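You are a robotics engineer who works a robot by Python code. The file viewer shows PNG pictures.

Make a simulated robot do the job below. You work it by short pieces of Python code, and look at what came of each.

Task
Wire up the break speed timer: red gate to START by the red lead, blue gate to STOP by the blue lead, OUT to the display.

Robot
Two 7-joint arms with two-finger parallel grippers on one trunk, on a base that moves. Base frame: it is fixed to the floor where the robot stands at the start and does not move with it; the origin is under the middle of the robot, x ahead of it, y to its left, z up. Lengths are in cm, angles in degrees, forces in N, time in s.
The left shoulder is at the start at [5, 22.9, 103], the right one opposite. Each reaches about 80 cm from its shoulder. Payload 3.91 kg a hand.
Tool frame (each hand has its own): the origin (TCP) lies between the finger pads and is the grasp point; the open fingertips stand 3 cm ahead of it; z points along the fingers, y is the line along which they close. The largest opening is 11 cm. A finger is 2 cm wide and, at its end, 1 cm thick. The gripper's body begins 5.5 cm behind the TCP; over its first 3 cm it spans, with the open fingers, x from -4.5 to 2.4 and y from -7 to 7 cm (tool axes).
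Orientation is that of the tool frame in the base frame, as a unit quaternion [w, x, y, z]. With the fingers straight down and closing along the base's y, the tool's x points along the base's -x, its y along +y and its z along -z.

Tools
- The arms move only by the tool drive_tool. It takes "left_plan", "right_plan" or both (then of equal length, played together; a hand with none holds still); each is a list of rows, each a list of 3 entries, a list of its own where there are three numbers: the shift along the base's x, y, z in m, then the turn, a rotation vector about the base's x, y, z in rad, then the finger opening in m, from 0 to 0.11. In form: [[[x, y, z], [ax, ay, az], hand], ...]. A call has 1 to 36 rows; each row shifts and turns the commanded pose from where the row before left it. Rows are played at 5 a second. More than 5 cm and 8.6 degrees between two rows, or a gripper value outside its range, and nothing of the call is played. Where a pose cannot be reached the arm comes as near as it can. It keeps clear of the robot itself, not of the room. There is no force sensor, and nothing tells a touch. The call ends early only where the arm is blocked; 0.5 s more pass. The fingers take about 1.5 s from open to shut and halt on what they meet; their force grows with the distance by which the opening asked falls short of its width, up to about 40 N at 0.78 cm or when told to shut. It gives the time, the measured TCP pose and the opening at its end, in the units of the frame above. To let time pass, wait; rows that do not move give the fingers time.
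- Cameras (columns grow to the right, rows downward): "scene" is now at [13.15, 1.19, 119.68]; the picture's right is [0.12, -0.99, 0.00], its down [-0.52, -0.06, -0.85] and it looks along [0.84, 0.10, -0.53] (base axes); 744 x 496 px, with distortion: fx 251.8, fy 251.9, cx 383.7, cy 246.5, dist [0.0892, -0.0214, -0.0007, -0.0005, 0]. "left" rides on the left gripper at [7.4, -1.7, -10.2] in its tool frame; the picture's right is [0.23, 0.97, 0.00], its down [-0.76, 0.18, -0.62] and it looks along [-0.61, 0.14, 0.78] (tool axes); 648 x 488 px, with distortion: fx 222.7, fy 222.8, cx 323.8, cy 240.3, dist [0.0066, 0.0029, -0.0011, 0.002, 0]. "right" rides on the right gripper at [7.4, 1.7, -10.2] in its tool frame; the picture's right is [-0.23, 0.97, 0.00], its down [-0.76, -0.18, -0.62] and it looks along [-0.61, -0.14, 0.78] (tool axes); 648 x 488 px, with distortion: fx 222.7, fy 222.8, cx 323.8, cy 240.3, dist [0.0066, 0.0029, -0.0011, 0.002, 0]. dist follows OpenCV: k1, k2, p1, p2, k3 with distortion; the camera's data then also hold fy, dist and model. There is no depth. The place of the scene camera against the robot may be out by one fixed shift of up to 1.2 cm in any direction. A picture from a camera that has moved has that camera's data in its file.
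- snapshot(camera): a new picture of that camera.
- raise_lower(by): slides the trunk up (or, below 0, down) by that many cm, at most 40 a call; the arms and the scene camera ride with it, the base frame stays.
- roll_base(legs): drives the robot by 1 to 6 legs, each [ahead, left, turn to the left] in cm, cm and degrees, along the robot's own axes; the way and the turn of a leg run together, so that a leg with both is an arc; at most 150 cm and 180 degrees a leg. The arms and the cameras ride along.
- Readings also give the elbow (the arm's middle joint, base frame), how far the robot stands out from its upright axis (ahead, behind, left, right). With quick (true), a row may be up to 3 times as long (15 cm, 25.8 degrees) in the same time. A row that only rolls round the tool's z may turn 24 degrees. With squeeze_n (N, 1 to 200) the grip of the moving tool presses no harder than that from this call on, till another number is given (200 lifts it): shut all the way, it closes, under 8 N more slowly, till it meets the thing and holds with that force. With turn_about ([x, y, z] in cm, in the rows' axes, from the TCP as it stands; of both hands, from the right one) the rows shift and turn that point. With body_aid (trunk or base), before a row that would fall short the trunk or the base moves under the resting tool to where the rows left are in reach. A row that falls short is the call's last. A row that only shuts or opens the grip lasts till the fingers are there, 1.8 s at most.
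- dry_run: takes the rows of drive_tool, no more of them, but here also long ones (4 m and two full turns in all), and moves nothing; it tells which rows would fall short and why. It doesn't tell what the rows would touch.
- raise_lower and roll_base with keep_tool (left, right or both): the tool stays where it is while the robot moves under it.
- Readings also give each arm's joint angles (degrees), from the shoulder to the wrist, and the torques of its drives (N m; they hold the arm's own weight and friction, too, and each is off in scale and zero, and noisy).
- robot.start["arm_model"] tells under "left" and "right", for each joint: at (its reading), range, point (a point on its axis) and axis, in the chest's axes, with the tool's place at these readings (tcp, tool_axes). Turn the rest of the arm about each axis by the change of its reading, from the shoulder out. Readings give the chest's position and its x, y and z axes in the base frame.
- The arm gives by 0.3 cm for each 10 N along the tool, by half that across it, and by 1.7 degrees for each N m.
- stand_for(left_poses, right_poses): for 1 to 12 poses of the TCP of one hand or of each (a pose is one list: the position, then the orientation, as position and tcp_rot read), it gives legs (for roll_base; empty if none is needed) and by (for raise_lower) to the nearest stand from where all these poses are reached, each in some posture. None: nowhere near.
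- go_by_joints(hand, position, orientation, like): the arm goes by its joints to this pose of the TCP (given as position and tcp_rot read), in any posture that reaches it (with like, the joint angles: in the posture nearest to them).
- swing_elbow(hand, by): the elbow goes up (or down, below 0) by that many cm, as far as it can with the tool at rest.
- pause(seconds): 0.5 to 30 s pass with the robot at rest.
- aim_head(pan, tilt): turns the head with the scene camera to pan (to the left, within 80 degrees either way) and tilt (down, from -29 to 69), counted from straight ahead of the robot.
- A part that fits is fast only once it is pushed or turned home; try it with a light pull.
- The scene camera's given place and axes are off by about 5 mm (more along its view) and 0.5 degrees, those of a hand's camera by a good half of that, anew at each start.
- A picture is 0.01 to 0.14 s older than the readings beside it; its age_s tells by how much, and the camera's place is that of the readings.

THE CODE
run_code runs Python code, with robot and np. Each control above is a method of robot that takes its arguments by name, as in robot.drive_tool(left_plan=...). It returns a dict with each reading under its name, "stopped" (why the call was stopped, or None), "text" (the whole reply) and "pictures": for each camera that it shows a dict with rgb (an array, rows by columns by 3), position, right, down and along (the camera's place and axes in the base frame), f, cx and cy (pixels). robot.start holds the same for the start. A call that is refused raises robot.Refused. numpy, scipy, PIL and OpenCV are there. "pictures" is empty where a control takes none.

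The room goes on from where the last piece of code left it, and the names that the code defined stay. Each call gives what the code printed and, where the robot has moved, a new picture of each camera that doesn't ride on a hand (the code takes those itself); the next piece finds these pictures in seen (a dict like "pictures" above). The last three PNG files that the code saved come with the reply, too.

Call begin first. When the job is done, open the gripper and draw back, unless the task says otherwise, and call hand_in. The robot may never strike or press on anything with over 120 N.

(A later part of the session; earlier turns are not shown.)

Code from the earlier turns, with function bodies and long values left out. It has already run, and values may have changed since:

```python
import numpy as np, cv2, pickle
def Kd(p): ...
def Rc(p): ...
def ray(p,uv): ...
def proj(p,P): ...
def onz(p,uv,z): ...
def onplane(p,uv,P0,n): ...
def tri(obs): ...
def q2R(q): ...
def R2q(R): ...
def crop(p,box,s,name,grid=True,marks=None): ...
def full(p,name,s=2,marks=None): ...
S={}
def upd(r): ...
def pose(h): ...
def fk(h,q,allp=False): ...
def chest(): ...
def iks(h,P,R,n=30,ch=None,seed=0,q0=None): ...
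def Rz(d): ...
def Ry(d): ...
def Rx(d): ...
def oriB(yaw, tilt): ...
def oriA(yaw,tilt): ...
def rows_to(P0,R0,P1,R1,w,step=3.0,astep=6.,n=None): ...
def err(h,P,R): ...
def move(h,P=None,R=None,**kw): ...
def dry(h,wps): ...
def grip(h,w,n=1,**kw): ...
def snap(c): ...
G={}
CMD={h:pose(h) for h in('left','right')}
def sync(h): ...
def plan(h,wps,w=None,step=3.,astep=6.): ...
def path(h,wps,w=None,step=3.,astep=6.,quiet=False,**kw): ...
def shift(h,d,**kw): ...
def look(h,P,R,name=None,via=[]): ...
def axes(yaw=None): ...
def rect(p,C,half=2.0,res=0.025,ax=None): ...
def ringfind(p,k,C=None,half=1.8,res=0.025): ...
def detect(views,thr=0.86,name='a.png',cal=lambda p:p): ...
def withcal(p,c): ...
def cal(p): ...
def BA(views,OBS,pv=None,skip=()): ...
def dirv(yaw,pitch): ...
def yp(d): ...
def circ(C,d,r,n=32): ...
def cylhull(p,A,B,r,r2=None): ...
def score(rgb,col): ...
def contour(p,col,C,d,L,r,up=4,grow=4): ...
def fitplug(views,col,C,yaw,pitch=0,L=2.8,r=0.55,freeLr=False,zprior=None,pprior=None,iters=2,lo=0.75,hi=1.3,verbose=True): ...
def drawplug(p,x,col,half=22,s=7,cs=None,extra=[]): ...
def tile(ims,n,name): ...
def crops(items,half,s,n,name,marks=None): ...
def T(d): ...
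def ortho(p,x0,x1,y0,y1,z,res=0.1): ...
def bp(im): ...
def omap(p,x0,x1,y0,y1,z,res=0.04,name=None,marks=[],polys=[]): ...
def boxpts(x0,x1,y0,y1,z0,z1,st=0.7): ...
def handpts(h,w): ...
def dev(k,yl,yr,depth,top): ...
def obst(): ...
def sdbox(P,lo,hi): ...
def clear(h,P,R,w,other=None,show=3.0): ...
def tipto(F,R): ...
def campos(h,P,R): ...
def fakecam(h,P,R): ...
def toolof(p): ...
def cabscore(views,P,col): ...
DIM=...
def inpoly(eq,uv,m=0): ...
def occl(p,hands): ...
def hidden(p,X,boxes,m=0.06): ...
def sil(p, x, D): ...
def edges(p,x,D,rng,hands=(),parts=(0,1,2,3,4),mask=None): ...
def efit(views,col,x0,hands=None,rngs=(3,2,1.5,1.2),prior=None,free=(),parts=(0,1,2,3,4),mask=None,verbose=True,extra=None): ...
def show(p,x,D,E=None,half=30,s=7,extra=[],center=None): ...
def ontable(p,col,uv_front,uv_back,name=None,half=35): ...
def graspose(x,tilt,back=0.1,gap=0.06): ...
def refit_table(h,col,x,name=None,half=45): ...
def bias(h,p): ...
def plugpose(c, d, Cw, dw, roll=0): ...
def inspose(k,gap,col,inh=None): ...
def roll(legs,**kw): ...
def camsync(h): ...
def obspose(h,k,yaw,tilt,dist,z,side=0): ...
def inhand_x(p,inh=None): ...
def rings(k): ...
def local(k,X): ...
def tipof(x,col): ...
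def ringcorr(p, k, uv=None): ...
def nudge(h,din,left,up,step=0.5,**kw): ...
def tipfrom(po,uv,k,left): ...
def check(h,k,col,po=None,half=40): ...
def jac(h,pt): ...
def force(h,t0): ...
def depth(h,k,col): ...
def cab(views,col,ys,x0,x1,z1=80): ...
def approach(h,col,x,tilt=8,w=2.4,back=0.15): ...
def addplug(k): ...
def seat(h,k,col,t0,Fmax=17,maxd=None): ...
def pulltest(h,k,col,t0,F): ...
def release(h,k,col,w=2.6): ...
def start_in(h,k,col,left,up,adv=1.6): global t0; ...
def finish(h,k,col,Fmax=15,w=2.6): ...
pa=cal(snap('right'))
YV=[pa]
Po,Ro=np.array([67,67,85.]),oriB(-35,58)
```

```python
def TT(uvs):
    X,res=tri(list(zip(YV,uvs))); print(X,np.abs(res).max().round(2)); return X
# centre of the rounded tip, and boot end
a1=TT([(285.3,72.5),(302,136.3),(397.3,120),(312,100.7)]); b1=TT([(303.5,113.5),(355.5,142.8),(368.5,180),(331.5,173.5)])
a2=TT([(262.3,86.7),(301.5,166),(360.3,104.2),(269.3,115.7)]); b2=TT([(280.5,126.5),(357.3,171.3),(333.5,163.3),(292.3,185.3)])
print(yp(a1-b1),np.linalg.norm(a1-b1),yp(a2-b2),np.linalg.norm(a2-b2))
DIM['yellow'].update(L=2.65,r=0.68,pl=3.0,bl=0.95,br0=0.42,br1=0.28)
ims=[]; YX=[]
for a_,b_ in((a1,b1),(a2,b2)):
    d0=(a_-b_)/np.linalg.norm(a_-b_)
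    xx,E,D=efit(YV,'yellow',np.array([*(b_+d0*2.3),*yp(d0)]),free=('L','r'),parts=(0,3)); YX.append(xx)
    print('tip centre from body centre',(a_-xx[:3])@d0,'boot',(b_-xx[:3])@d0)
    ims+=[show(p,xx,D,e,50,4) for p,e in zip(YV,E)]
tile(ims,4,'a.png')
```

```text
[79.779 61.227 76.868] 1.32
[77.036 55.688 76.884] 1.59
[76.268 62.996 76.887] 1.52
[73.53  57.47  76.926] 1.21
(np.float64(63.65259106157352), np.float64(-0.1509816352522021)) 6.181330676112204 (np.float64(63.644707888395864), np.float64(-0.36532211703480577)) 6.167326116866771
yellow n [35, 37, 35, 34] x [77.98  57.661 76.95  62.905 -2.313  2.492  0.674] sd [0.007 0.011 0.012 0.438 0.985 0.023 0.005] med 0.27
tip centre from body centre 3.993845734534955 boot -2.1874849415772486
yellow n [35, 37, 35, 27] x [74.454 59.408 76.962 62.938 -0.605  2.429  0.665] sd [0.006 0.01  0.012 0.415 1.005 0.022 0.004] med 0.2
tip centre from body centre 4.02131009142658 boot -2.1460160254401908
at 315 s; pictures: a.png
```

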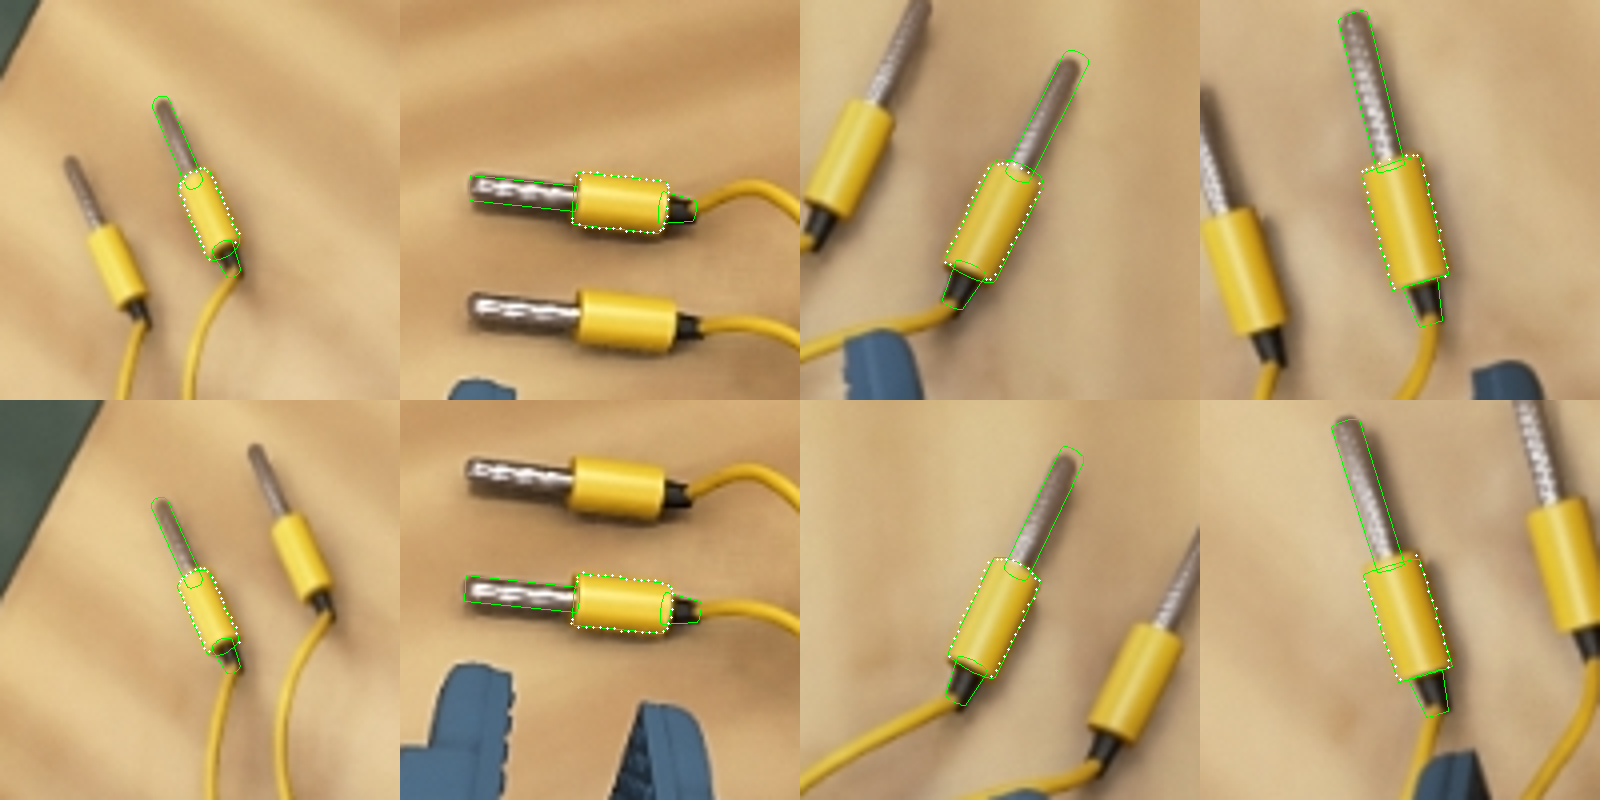

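```python
DIM['yellow'].update(L=2.5,r=0.69,pl=3.0)
xy1=np.array([77.98,57.65,76.75,63.5,0]); xy2=np.array([74.47,59.4,76.75,63.5,0])
camsync('right')
x4,p,c,d=approach('right','yellow',xy1,tilt=16,w=2.6,back=0.2)
tmp={'c':np.array([c[0],0,c[2]]),'d':np.array([d[0],0,d[2]])}
print(clear('right',*inspose('IN',-3.0,'yellow',tmp),2.8))
```

```text
clear [(0.0, 'tips', 'table'), (1.73, 'fing', 'table')]
right at [77.53, 56.68, 81.44] err [ 0.008 -0.051  0.021] [ 0.1 -0.   0. ] w 2.57 q [94.0, 1.9, -106.8, 55.2, -73.2, 63.0, -13.6]
yellow n [41] x [77.933 57.605 76.75  63.514  0.003] sd [0.007 0.011 0.003 0.403 0.1  ] med 0.13
right cam-implied minus commanded [-0.059  0.015 -0.137] [ 0.12 -0.09 -0.07]
yellow n [41] x [77.981 57.54  76.75  63.243  0.004] sd [0.007 0.011 0.003 0.366 0.1  ] med 0.13
right cam-implied minus commanded [-0.013 -0.053  0.116] [ 0.12 -0.13 -0.11]
right at [77.51, 56.66, 79.26] err [-0.022 -0.016  0.031] [ 0.1 -0.   0.3] w 2.57 q [91.8, 1.6, -107.6, 54.5, -74.2, 61.2, -13.9]
yellow n [41] x [77.989 57.519 76.75  63.679 -0.001] sd [0.006 0.01  0.003 0.328 0.1  ] med 0.12
right cam-implied minus commanded [ 0.002 -0.114 -0.077] [0.09 0.04 0.15]
plug in tool [ 0.354 -0.019  2.601] [ 0.961 -0.005  0.277]
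[(0.52, 'tips', 'disp'), (1.02, 'fing', 'disp'), (1.33, 'body', 'disp'), (1.86, 'cam', 'disp')]
at 318 s; pictures: scene, b.png
```

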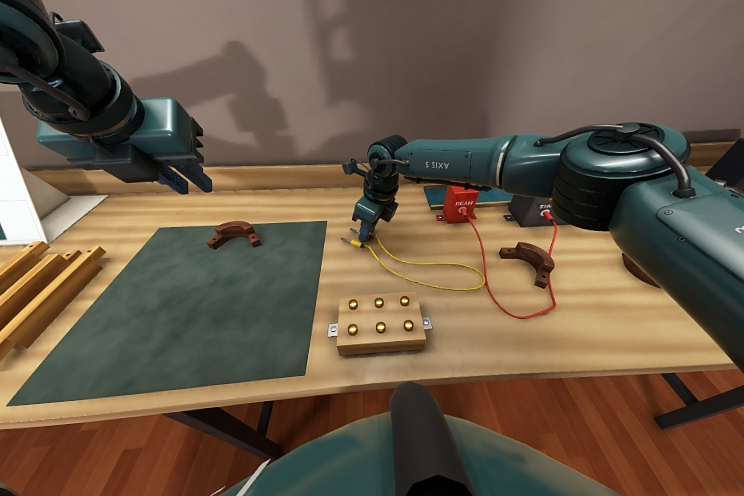

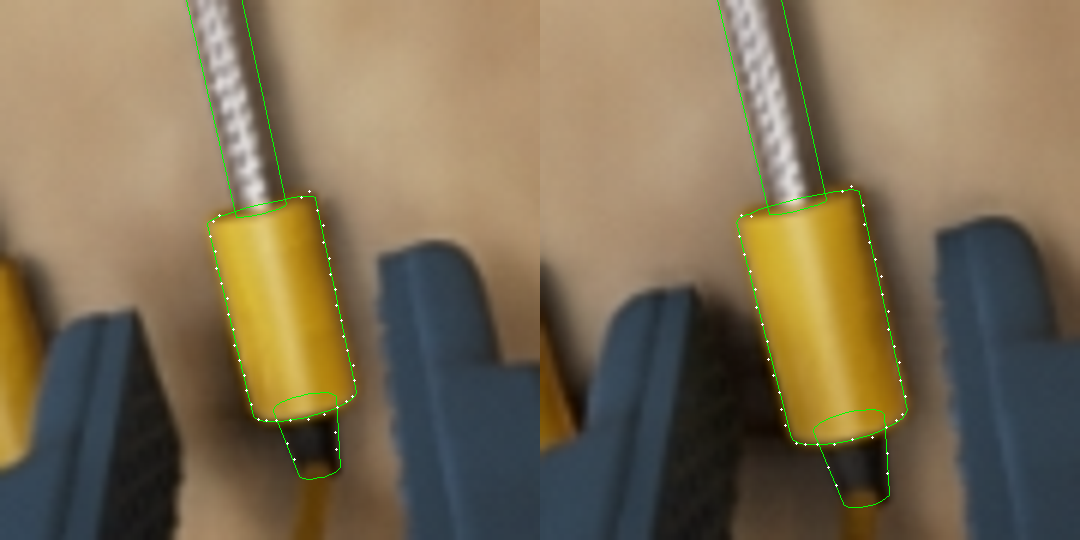

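```python
grip('right',0,squeeze_n=25)
INHR={'c':np.array([c[0],0,2.63]),'d':np.array([d[0],0,d[2]])}
pgR=cal(snap('right'))
shift('right',(0,0,8),step=1.2)
wps=[((77,48,98),oriB(45,16)),((75,35,103),oriB(10,16))]
dry('right',wps); path('right',wps,step=1.3,astep=4)
upd(robot.pause(seconds=0.5))
p=cal(snap('right'))
tile([show(q,inhand_x(q,INHR),DIM['yellow'],None,55,7,center=inhand_x(q,INHR)[:3]+1.6*dirv(*inhand_x(q,INHR)[3:5])) for q in(pgR,p)],2,'a.png')
PS=snap('scene'); crop(PS,(300,110,600,330),5,'b.png')
```

```text
right width 1.26
right at [77.57, 56.63, 87.22] err [ 0.038 -0.046 -0.009] [ 0.1 -0.   0.3] w 1.25 q [99.1, 2.7, -103.8, 56.0, -71.3, 68.5, -13.2]
every row is in reach
right at [75.09, 34.98, 102.76] err [ 0.09 -0.02 -0.24] [ 0.1 -0.2  0.3] w 1.25 q [125.5, 31.4, -112.3, 80.0, -69.3, 79.8, 33.6]
at 326 s; pictures: scene, a.png, b.png
```

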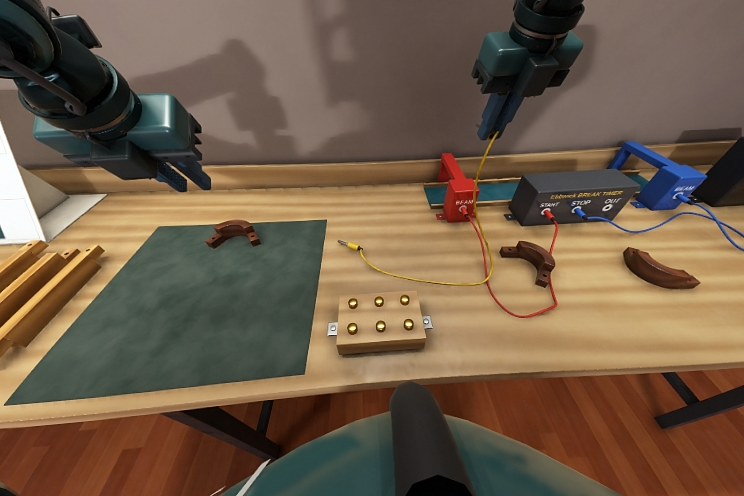

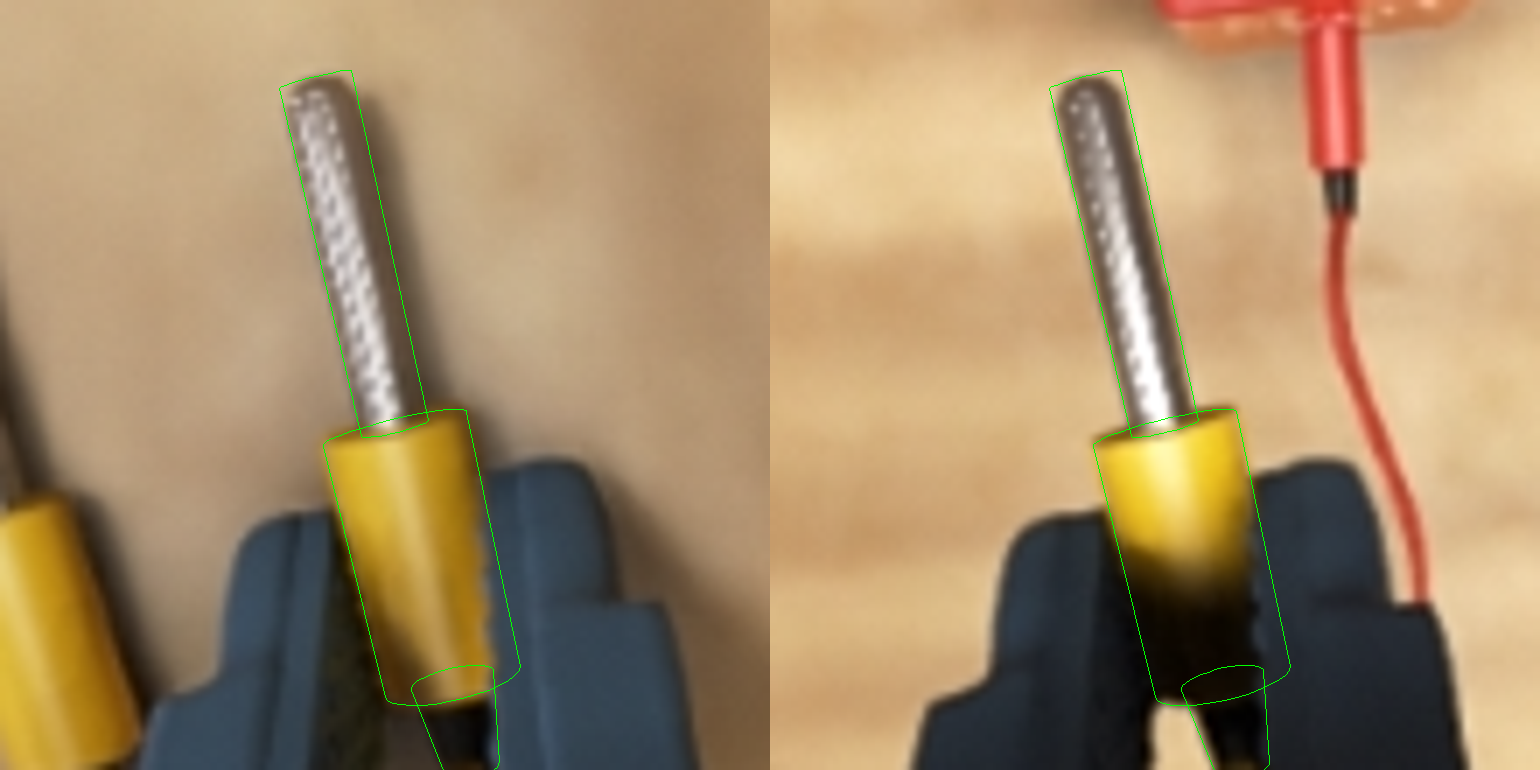

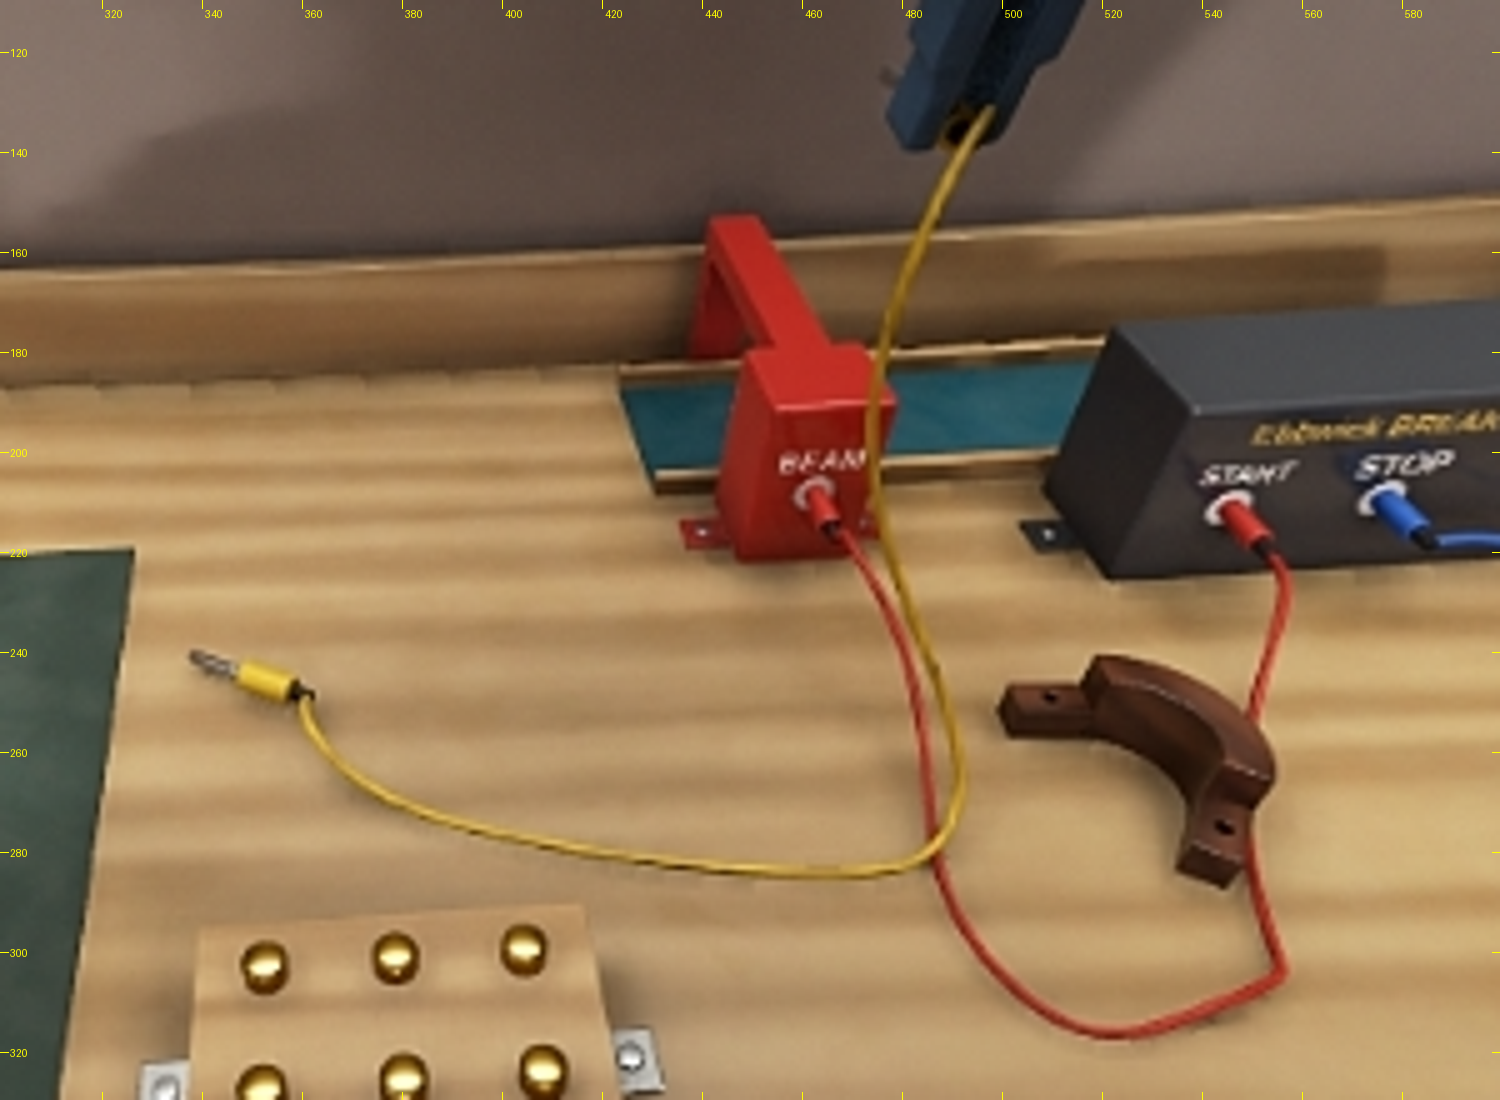

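```python
camsync('left')
Ph,Rh=np.array([72.5,58.5,87]),oriB(63,12)
print(clear('left',Ph,Rh,2.6,other=(*CMD['right'],1.3),show=15))
wps=[((69,68,95),oriB(40,20)),(Ph,Rh)]
dry('left',wps); path('left',wps,w=2.6,step=2)
upd(robot.pause(seconds=0.5))
p=cal(snap('left')); full(p,'a.png',marks=proj(p,xy2[:3])); H8=p
```

```text
[(7.8, 'tips', 'table'), (8.54, 'hand', 'otherhand'), (8.55, 'fing', 'block'), (8.62, 'tips', 'block'), (9.56, 'fing', 'table'), (10.91, 'body', 'block')]
every row is in reach
left at [72.54, 58.52, 86.96] err [ 0.04  0.02 -0.04] [ 0.1 -0.  -0.2] w 2.57 q [104.3, 12.1, -107.4, 75.7, -82.7, 86.7, 124.2]
at 330 s; pictures: scene, a.png
```

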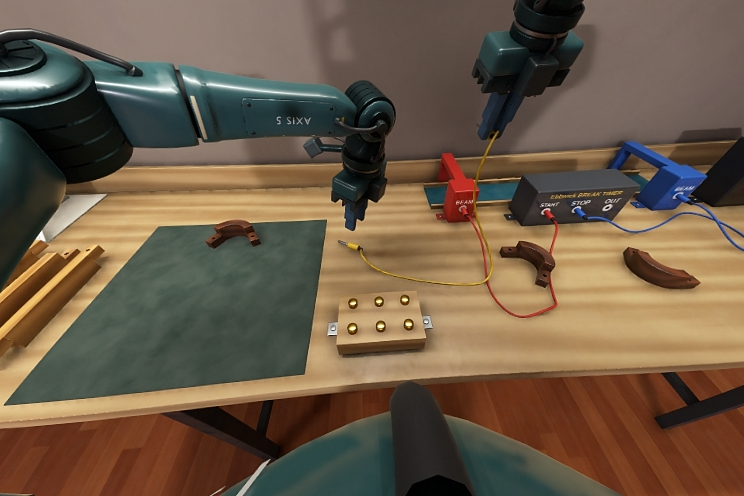

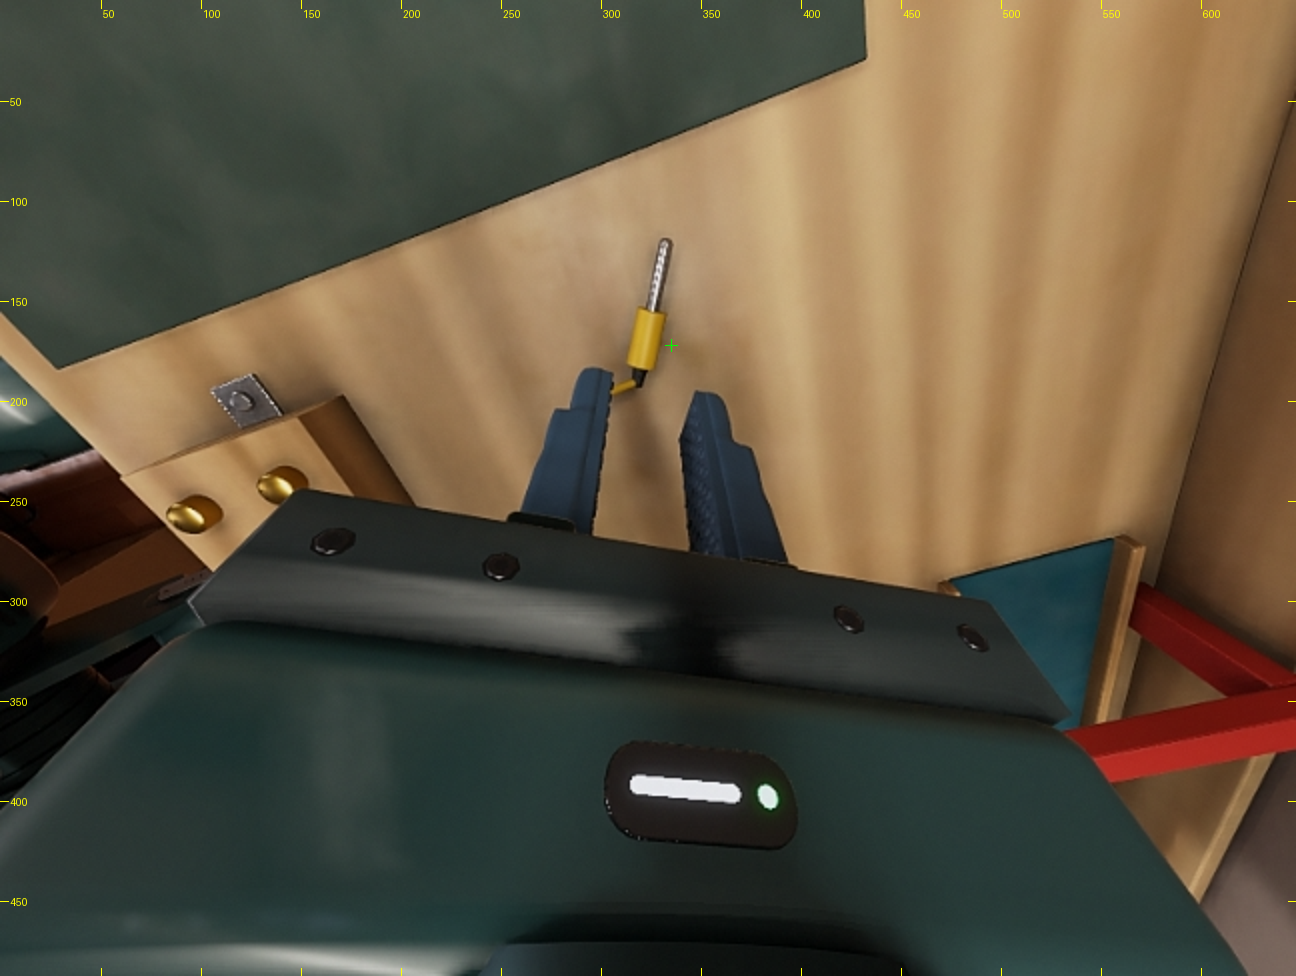

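```python
xy=ontable(H8,'yellow',(325.5,155),(320,184),'a.png')
x4,p,c,d=approach('left','yellow',xy,tilt=9,w=2.6,back=0.17)
```

```text
yellow n [41] x [73.343 59.988 76.75  63.3    0.002] sd [0.009 0.011 0.003 0.5   0.1  ] med 0.12
clear [(0.0, 'tips', 'table'), (1.78, 'fing', 'table')]
left at [73.17, 59.62, 81.21] err [ 0.114  0.203 -0.169] [-0.1  0.1 -0.3] w 2.57 q [98.2, 13.9, -109.0, 75.0, -85.3, 80.6, 123.2]
yellow n [41] x [73.24  60.079 76.75  63.544  0.003] sd [0.007 0.01  0.003 0.378 0.1  ] med 0.11
left cam-implied minus commanded [-0.115  0.129 -0.167] [ 0.05 -0.01 -0.18]
yellow n [41] x [73.351 59.99  76.75  63.42   0.003] sd [0.007 0.01  0.003 0.329 0.1  ] med 0.13
left cam-implied minus commanded [-0.014  0.058 -0.225] [ 0.05 -0.07 -0.48]
left at [73.09, 59.34, 79.36] err [ 0.011 -0.02  -0.006] [-0.1 -0.1 -0.4] w 2.57 q [96.3, 13.3, -109.8, 74.2, -86.5, 79.0, 123.5]
yellow n [41] x [73.445 60.144 76.75  63.301  0.001] sd [0.007 0.011 0.003 0.334 0.1  ] med 0.14
left cam-implied minus commanded [0.091 0.169 0.009] [ 0.02 -0.07 -0.31]
plug in tool [ 0.252 -0.035  2.699] [ 0.988 -0.003  0.157]
at 333 s; pictures: scene, a.png, b.png
```

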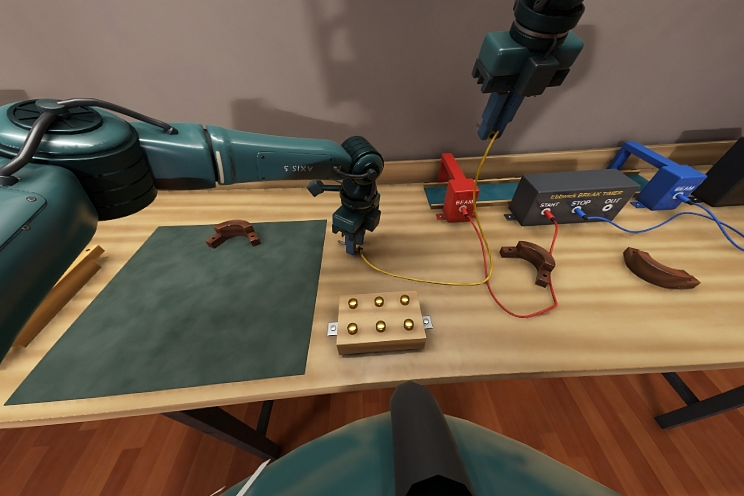

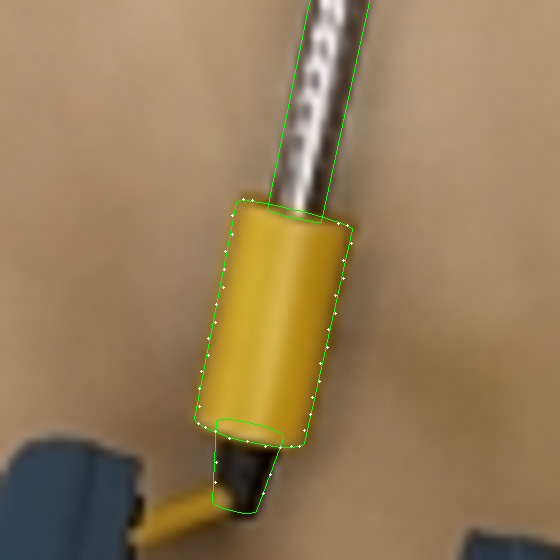

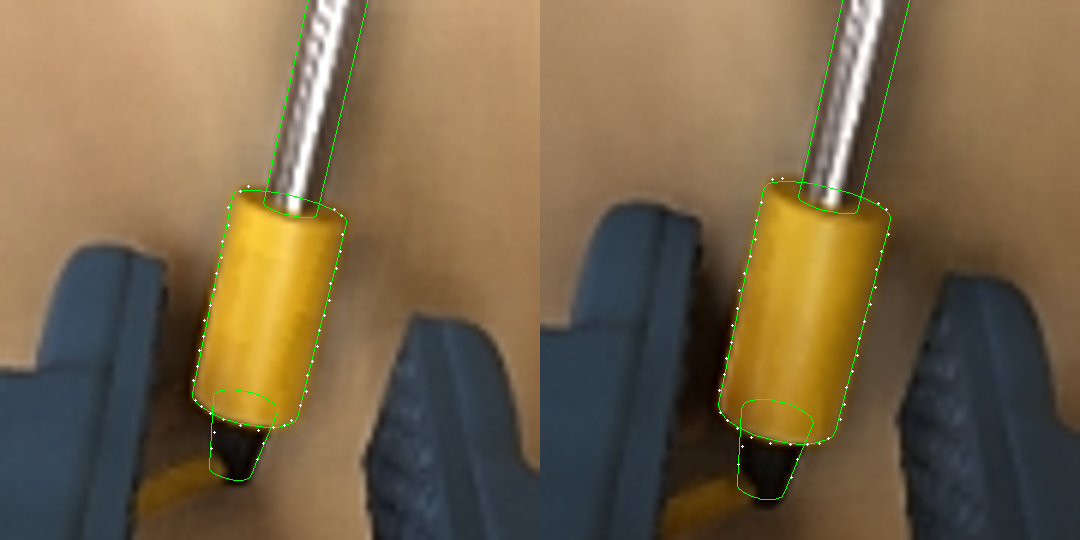

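```python
shift('left',(0,0,-0.1))
x5,p,_=refit_table('left','yellow',x4); Pt,Rt=toolof(p); c2=Rt.T@(x5[:3]-Pt); print(c2)
grip('left',0,squeeze_n=25)
INHL={'c':np.array([(c[0]+c2[0])/2,0,(c[2]-0.1+c2[2])/2]),'d':np.array([d[0],0,d[2]])}; print(INHL)
pgL=cal(snap('left'))
shift('left',(0,0,8),step=1.2)
wps=[((73,66,98),oriB(35,10)),((73,73,106),oriB(3.4,12))]
dry('left',wps); path('left',wps,step=1.3,astep=4)
move('right',(73,34,106),oriB(3.4,16),step=1.3)
upd(robot.pause(seconds=1))
p=cal(snap('left'))
tile([show(q,inhand_x(q,INHL),DIM['yellow'],None,55,7,center=inhand_x(q,INHL)[:3]+1.6*dirv(*inhand_x(q,INHL)[3:5])) for q in(pgL,p)],2,'a.png')
```

```text
left at [73.12, 59.36, 79.35] err [0.041 0.    0.084] [-0.1 -0.1 -0.4] w 2.57 q [96.2, 13.3, -109.9, 74.2, -86.6, 78.9, 123.6]
yellow n [41] x [73.48  60.069 76.75  63.386 -0.   ] sd [0.006 0.01  0.003 0.329 0.1  ] med 0.14
[ 0.318 -0.042  2.522]
left width 1.27
{'c': array([0.285, 0.   , 2.56 ]), 'd': array([0.988, 0.   , 0.157])}
left at [73.1, 59.46, 87.28] err [0.021 0.1   0.014] [-0.1 -0.1 -0.2] w 1.27 q [103.4, 14.4, -105.7, 74.8, -81.9, 86.4, 121.8]
every row is in reach
left at [73.09, 73.18, 105.87] err [ 0.09  0.18 -0.13] [0.3 0.1 0.1] w 1.27 q [118.6, 36.1, -95.1, 79.4, -78.4, 98.0, 47.0]
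right at [73.02, 33.96, 105.88] err [ 0.02 -0.04 -0.12] [-0.  -0.3  0.3] w 1.25 q [130.0, 33.1, -112.2, 82.7, -68.5, 83.5, 40.8]
at 342 s; pictures: scene, a.png
```

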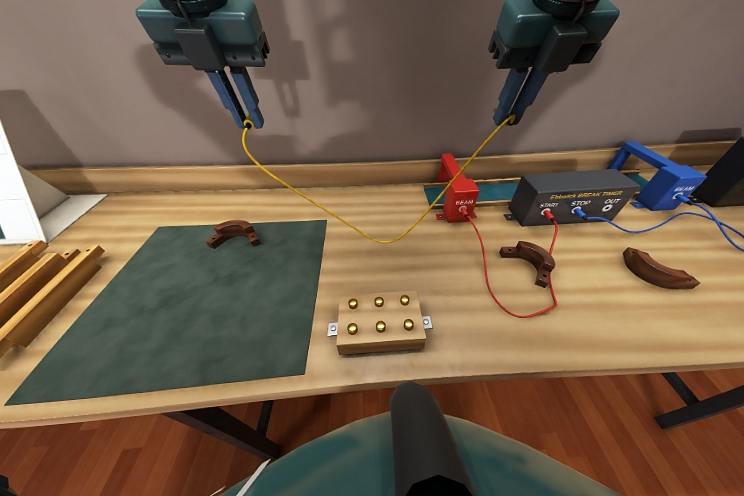

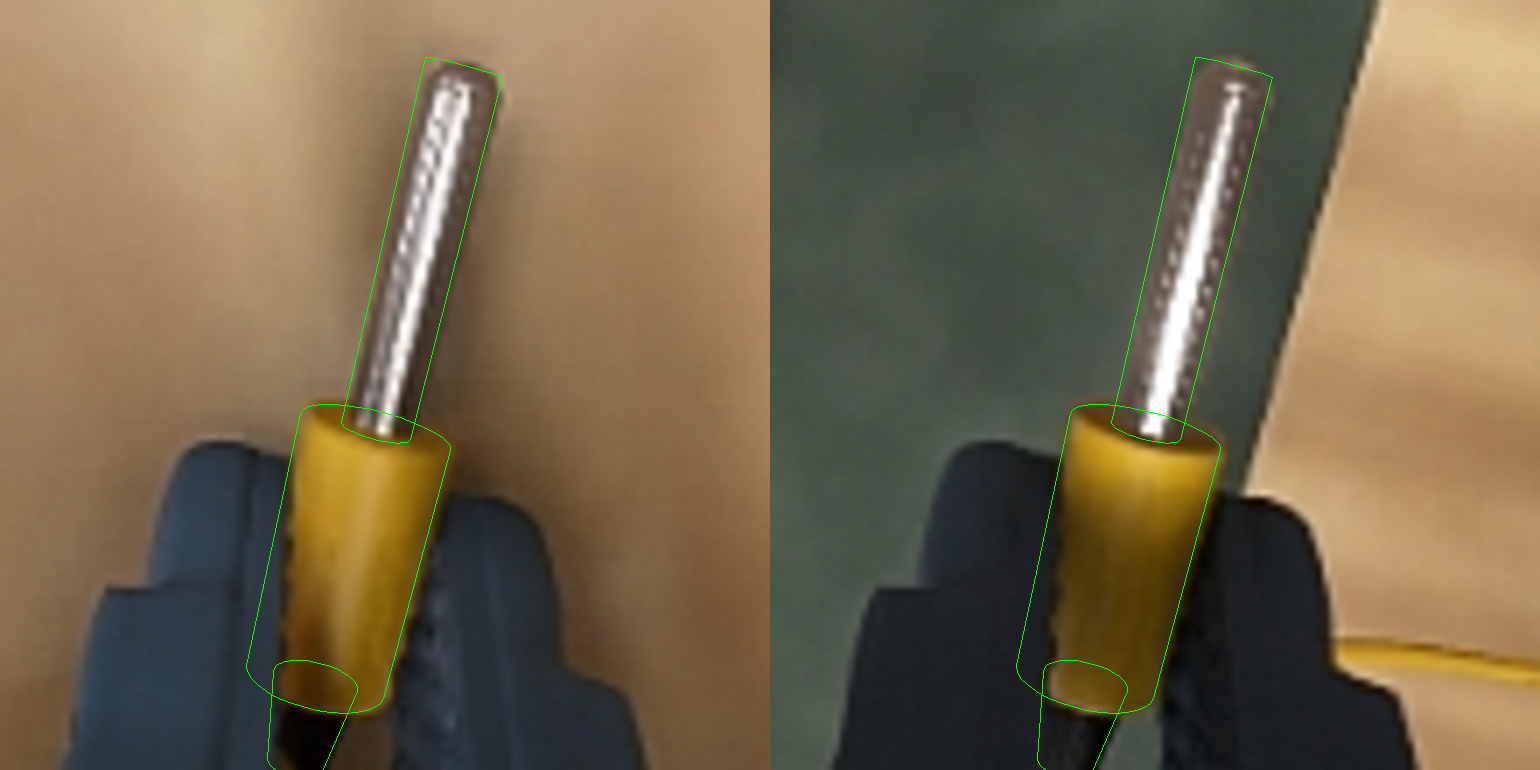

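```python
roll([[0,-35,0],[1,-35,0]])
upd(robot.pause(seconds=1.5))
for h in('left','right'): camsync(h); print(CMD[h][0])
pl=cal(snap('left')); pr=cal(snap('right'))
tile([show(q,inhand_x(q,I),DIM['yellow'],None,55,7,center=inhand_x(q,I)[:3]+1.6*dirv(*inhand_x(q,I)[3:5])) for q,I in((pl,INHL),(pr,INHR))],2,'a.png')
```

```text
base [19.93, -17.33, -0.2] chest [20.01, -17.42, 103.19]
[ 73.571   3.43  105.834]
[ 73.842 -35.624 105.825]
at 351 s; pictures: scene, a.png
```

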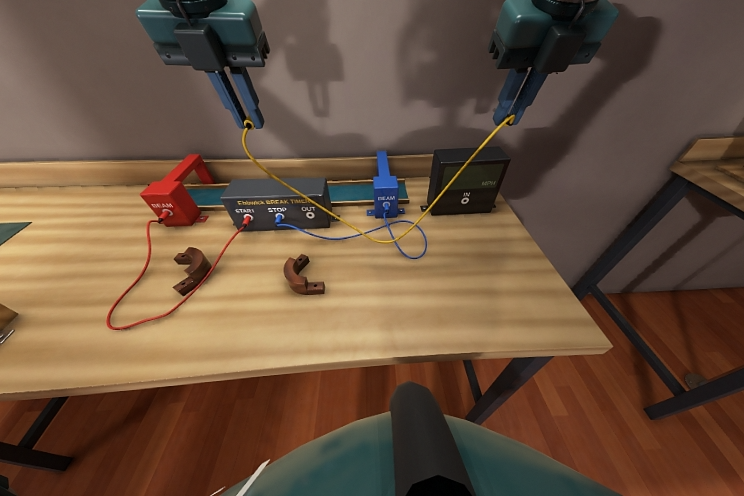

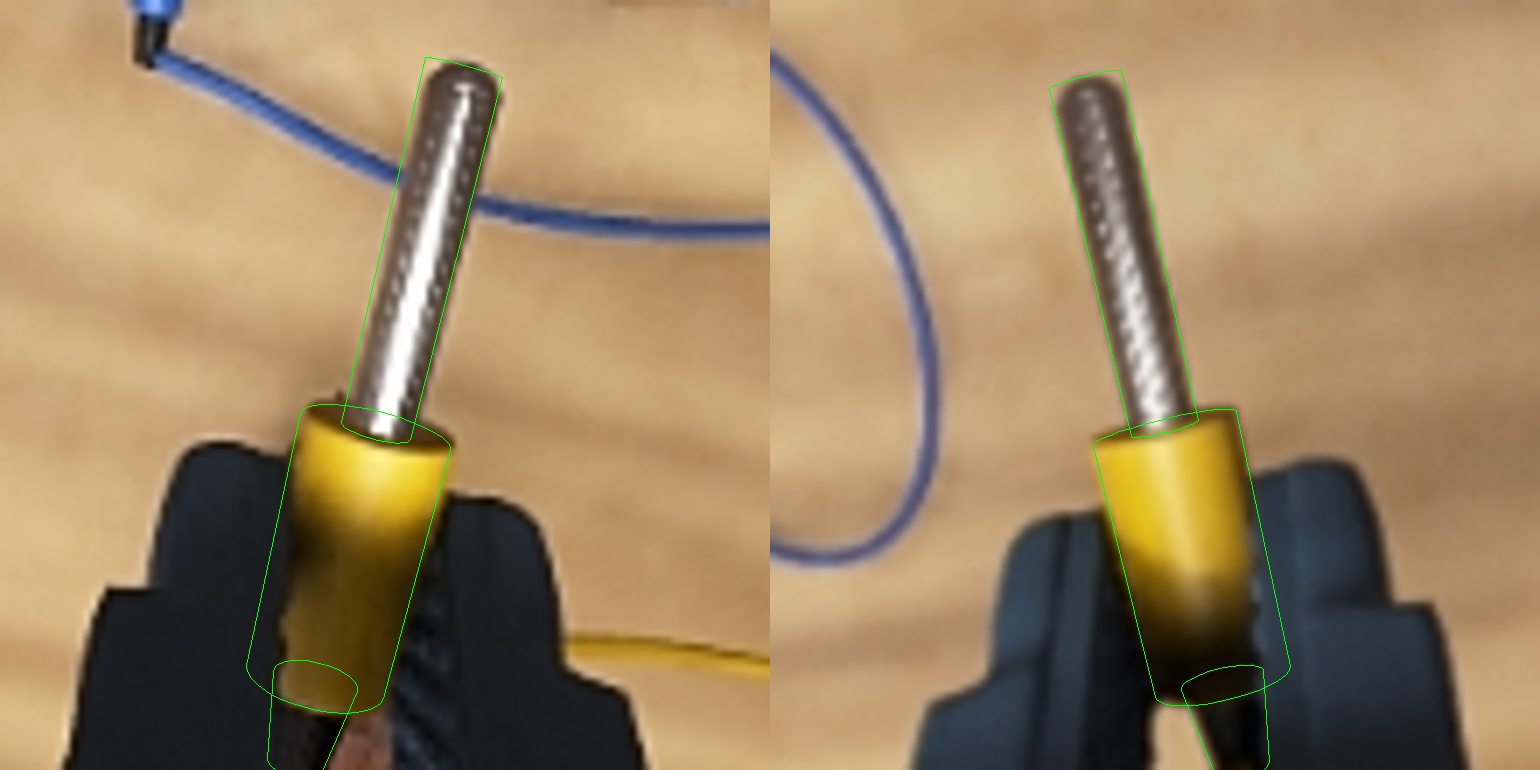

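```python
INH=INHR
_hp=handpts
HOLD={'left':INHL,'right':INHR}
def handpts(h,w):
    parts=_hp(h,w)
    if HOLD.get(h) is not None: I=HOLD[h]; parts['plug']=np.array([I['c']+I['d']*s for s in np.arange(-2.2,4.4,.3)])
    return parts
P,R=inspose('IN',1.5,'yellow'); Pe,Re=inspose('IN',-3,'yellow')
for yaw,tilt,dist,z,side in [(-60,60,15,86.5,-4),(-55,60,15,86.5,-5),(-50,60,15,86.5,3),(-45,60,15,86.5,4),(-42,58,14.5,86.5,5)]:
    Po,Ro=obspose('left','IN',yaw,tilt,dist,z,side); fc=fakecam('left',Po,Ro)
    print(Po,fc['position'],proj(fc,G['IN']),proj(fc,G['IN']-axes()[0]*4.5),clear('left',Po,Ro,1.3,other=(P,R,1.3),show=5),clear('left',Po,Ro,1.3,other=(Pe,Re,2.8),show=5)[:2])
    print('   ',[(o[0].round(0),round(o[1]),o[2].round(0)) for o in iks('left',Po,Ro,1,q0=np.array([88,15,-100,83,-120,25,45.]))])
```

```text
[ 74.252 -26.333  86.5  ] [ 72.941 -20.877  97.998] [283.598 108.736] [318.839 132.714] [(1.05, 'hand', 'otherhand')] [(2.42, 'hand', 'otherhand')]
    [(array([  79.,   22.,  -88.,   92., -118.,   29.,   20.]), 45, array([54., 15., 97.]))]
[ 72.517 -27.904  86.5  ] [ 70.735 -22.583  97.998] [274.52  105.776] [307.552 131.883] [(0.25, 'hand', 'otherhand')] [(2.39, 'hand', 'otherhand')]
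    [(array([  73.,   20.,  -83.,   97., -134.,   39.,   34.]), 30, array([54., 14., 95.]))]
[ 77.872 -23.905  86.5  ] [ 75.634 -18.759  97.998] [348.852 124.844] [379.393 151.707] [(3.96, 'hand', 'otherhand'), (4.51, 'body', 'plugBG'), (4.76, 'fing', 'plugBG'), (4.79, 'plug', 'disp')] [(3.72, 'hand', 'otherhand'), (4.51, 'body', 'plugBG')]
    [(array([  76.,   23.,  -84.,   90., -129.,   34.,   30.]), 35, array([54., 15., 96.]))]
[ 77.438 -23.889  86.5  ] [ 74.76  -18.957  97.998] [358.122 126.8  ] [386.451 155.186] [(4.23, 'hand', 'otherhand'), (4.67, 'fing', 'plugBG'), (4.99, 'body', 'plugBG'), (5.0, 'plug', 'disp')] [(4.04, 'hand', 'otherhand'), (4.67, 'fing', 'plugBG')]
    [(array([  75.,   22.,  -84.,   93., -139.,   39.,   41.]), 25, array([54., 15., 96.]))]
[ 77.786 -23.905  86.5  ] [ 75.154 -19.392  98.178] [368.828 126.931] [396.058 157.509] [(4.5, 'plug', 'disp'), (4.54, 'hand', 'otherhand'), (4.63, 'fing', 'plugBG')] [(4.13, 'hand', 'otherhand'), (4.5, 'plug', 'disp')]
    [(array([  78.,   21.,  -87.,   92., -139.,   42.,   47.]), 25, array([54., 15., 97.]))]
at 351 s; pictures: none, as the robot has not moved
```

```python
move('left',(73,-5,104),oriB(-10,22),step=1.5)
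wps=[(P+[-2,0,10],R),(P+[-1.0,0,1.5],R)]
dry('right',wps); path('right',wps,step=1.5)
Po,Ro=obspose('left','IN',-45,59,15,86.5,4.6)
print(clear('left',Po,Ro,1.3,other=(P,R,1.3),show=5))
wps=[((73,-15,98),oriB(-35,45)),(Po+[-1,2,3],Ro),(Po,Ro)]
dry('left',wps); path('left',wps,step=1.5)
e=bias('right',cal(snap('right'))); e=0.6*e+0.4*(pose('right')[0]-CMD['right'][0])
path('right',[(P-e,R)],step=0.7)
upd(robot.pause(seconds=0.7))
pr,po=check('right','IN','yellow'); PO=po; full(po,'c.png')
```

```text
left at [73.05, -5.04, 104.09] err [ 0.05 -0.04  0.09] [ 0.2 -0.   0.1] w 1.27 q [116.0, 32.6, -92.6, 90.3, -84.4, 86.7, 48.3]
every row is in reach
right at [78.62, -37.62, 84.54] err [0.212 0.048 0.024] [-0.  -0.3  0.2] w 1.25 q [108.6, 33.7, -120.2, 83.2, -83.3, 61.0, 43.7]
[(4.4, 'fing', 'plugBG'), (4.74, 'plug', 'disp'), (4.74, 'hand', 'otherhand'), (4.8, 'tips', 'plugBG')]
every row is in reach
left at [77.87, -23.47, 86.62] err [ 0.008 -0.006  0.12 ] [-0.1 -0.1 -0. ] w 1.27 q [84.6, 22.2, -95.7, 91.7, -137.3, 33.0, 50.6]
right cam-implied minus commanded [0.05  0.093 0.137] [-0.04 -0.08  0.13]
right at [79.36, -37.69, 82.97] err [0.059 0.041 0.046] [ 0.1 -0.3  0.1] w 1.25 q [106.7, 32.4, -121.2, 80.6, -83.2, 58.9, 42.6]
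ring [363.669 125.678] score 0.96 pred [362.672 126.415]
model tip (in,left,up) [-1.586  0.027 -0.152] yaw,pitch 0.24235167771621224 0.13777659258252195 | by readings [-1.553 -0.003 -0.052]
at 362 s; pictures: scene, a.png, b.png, c.png
```

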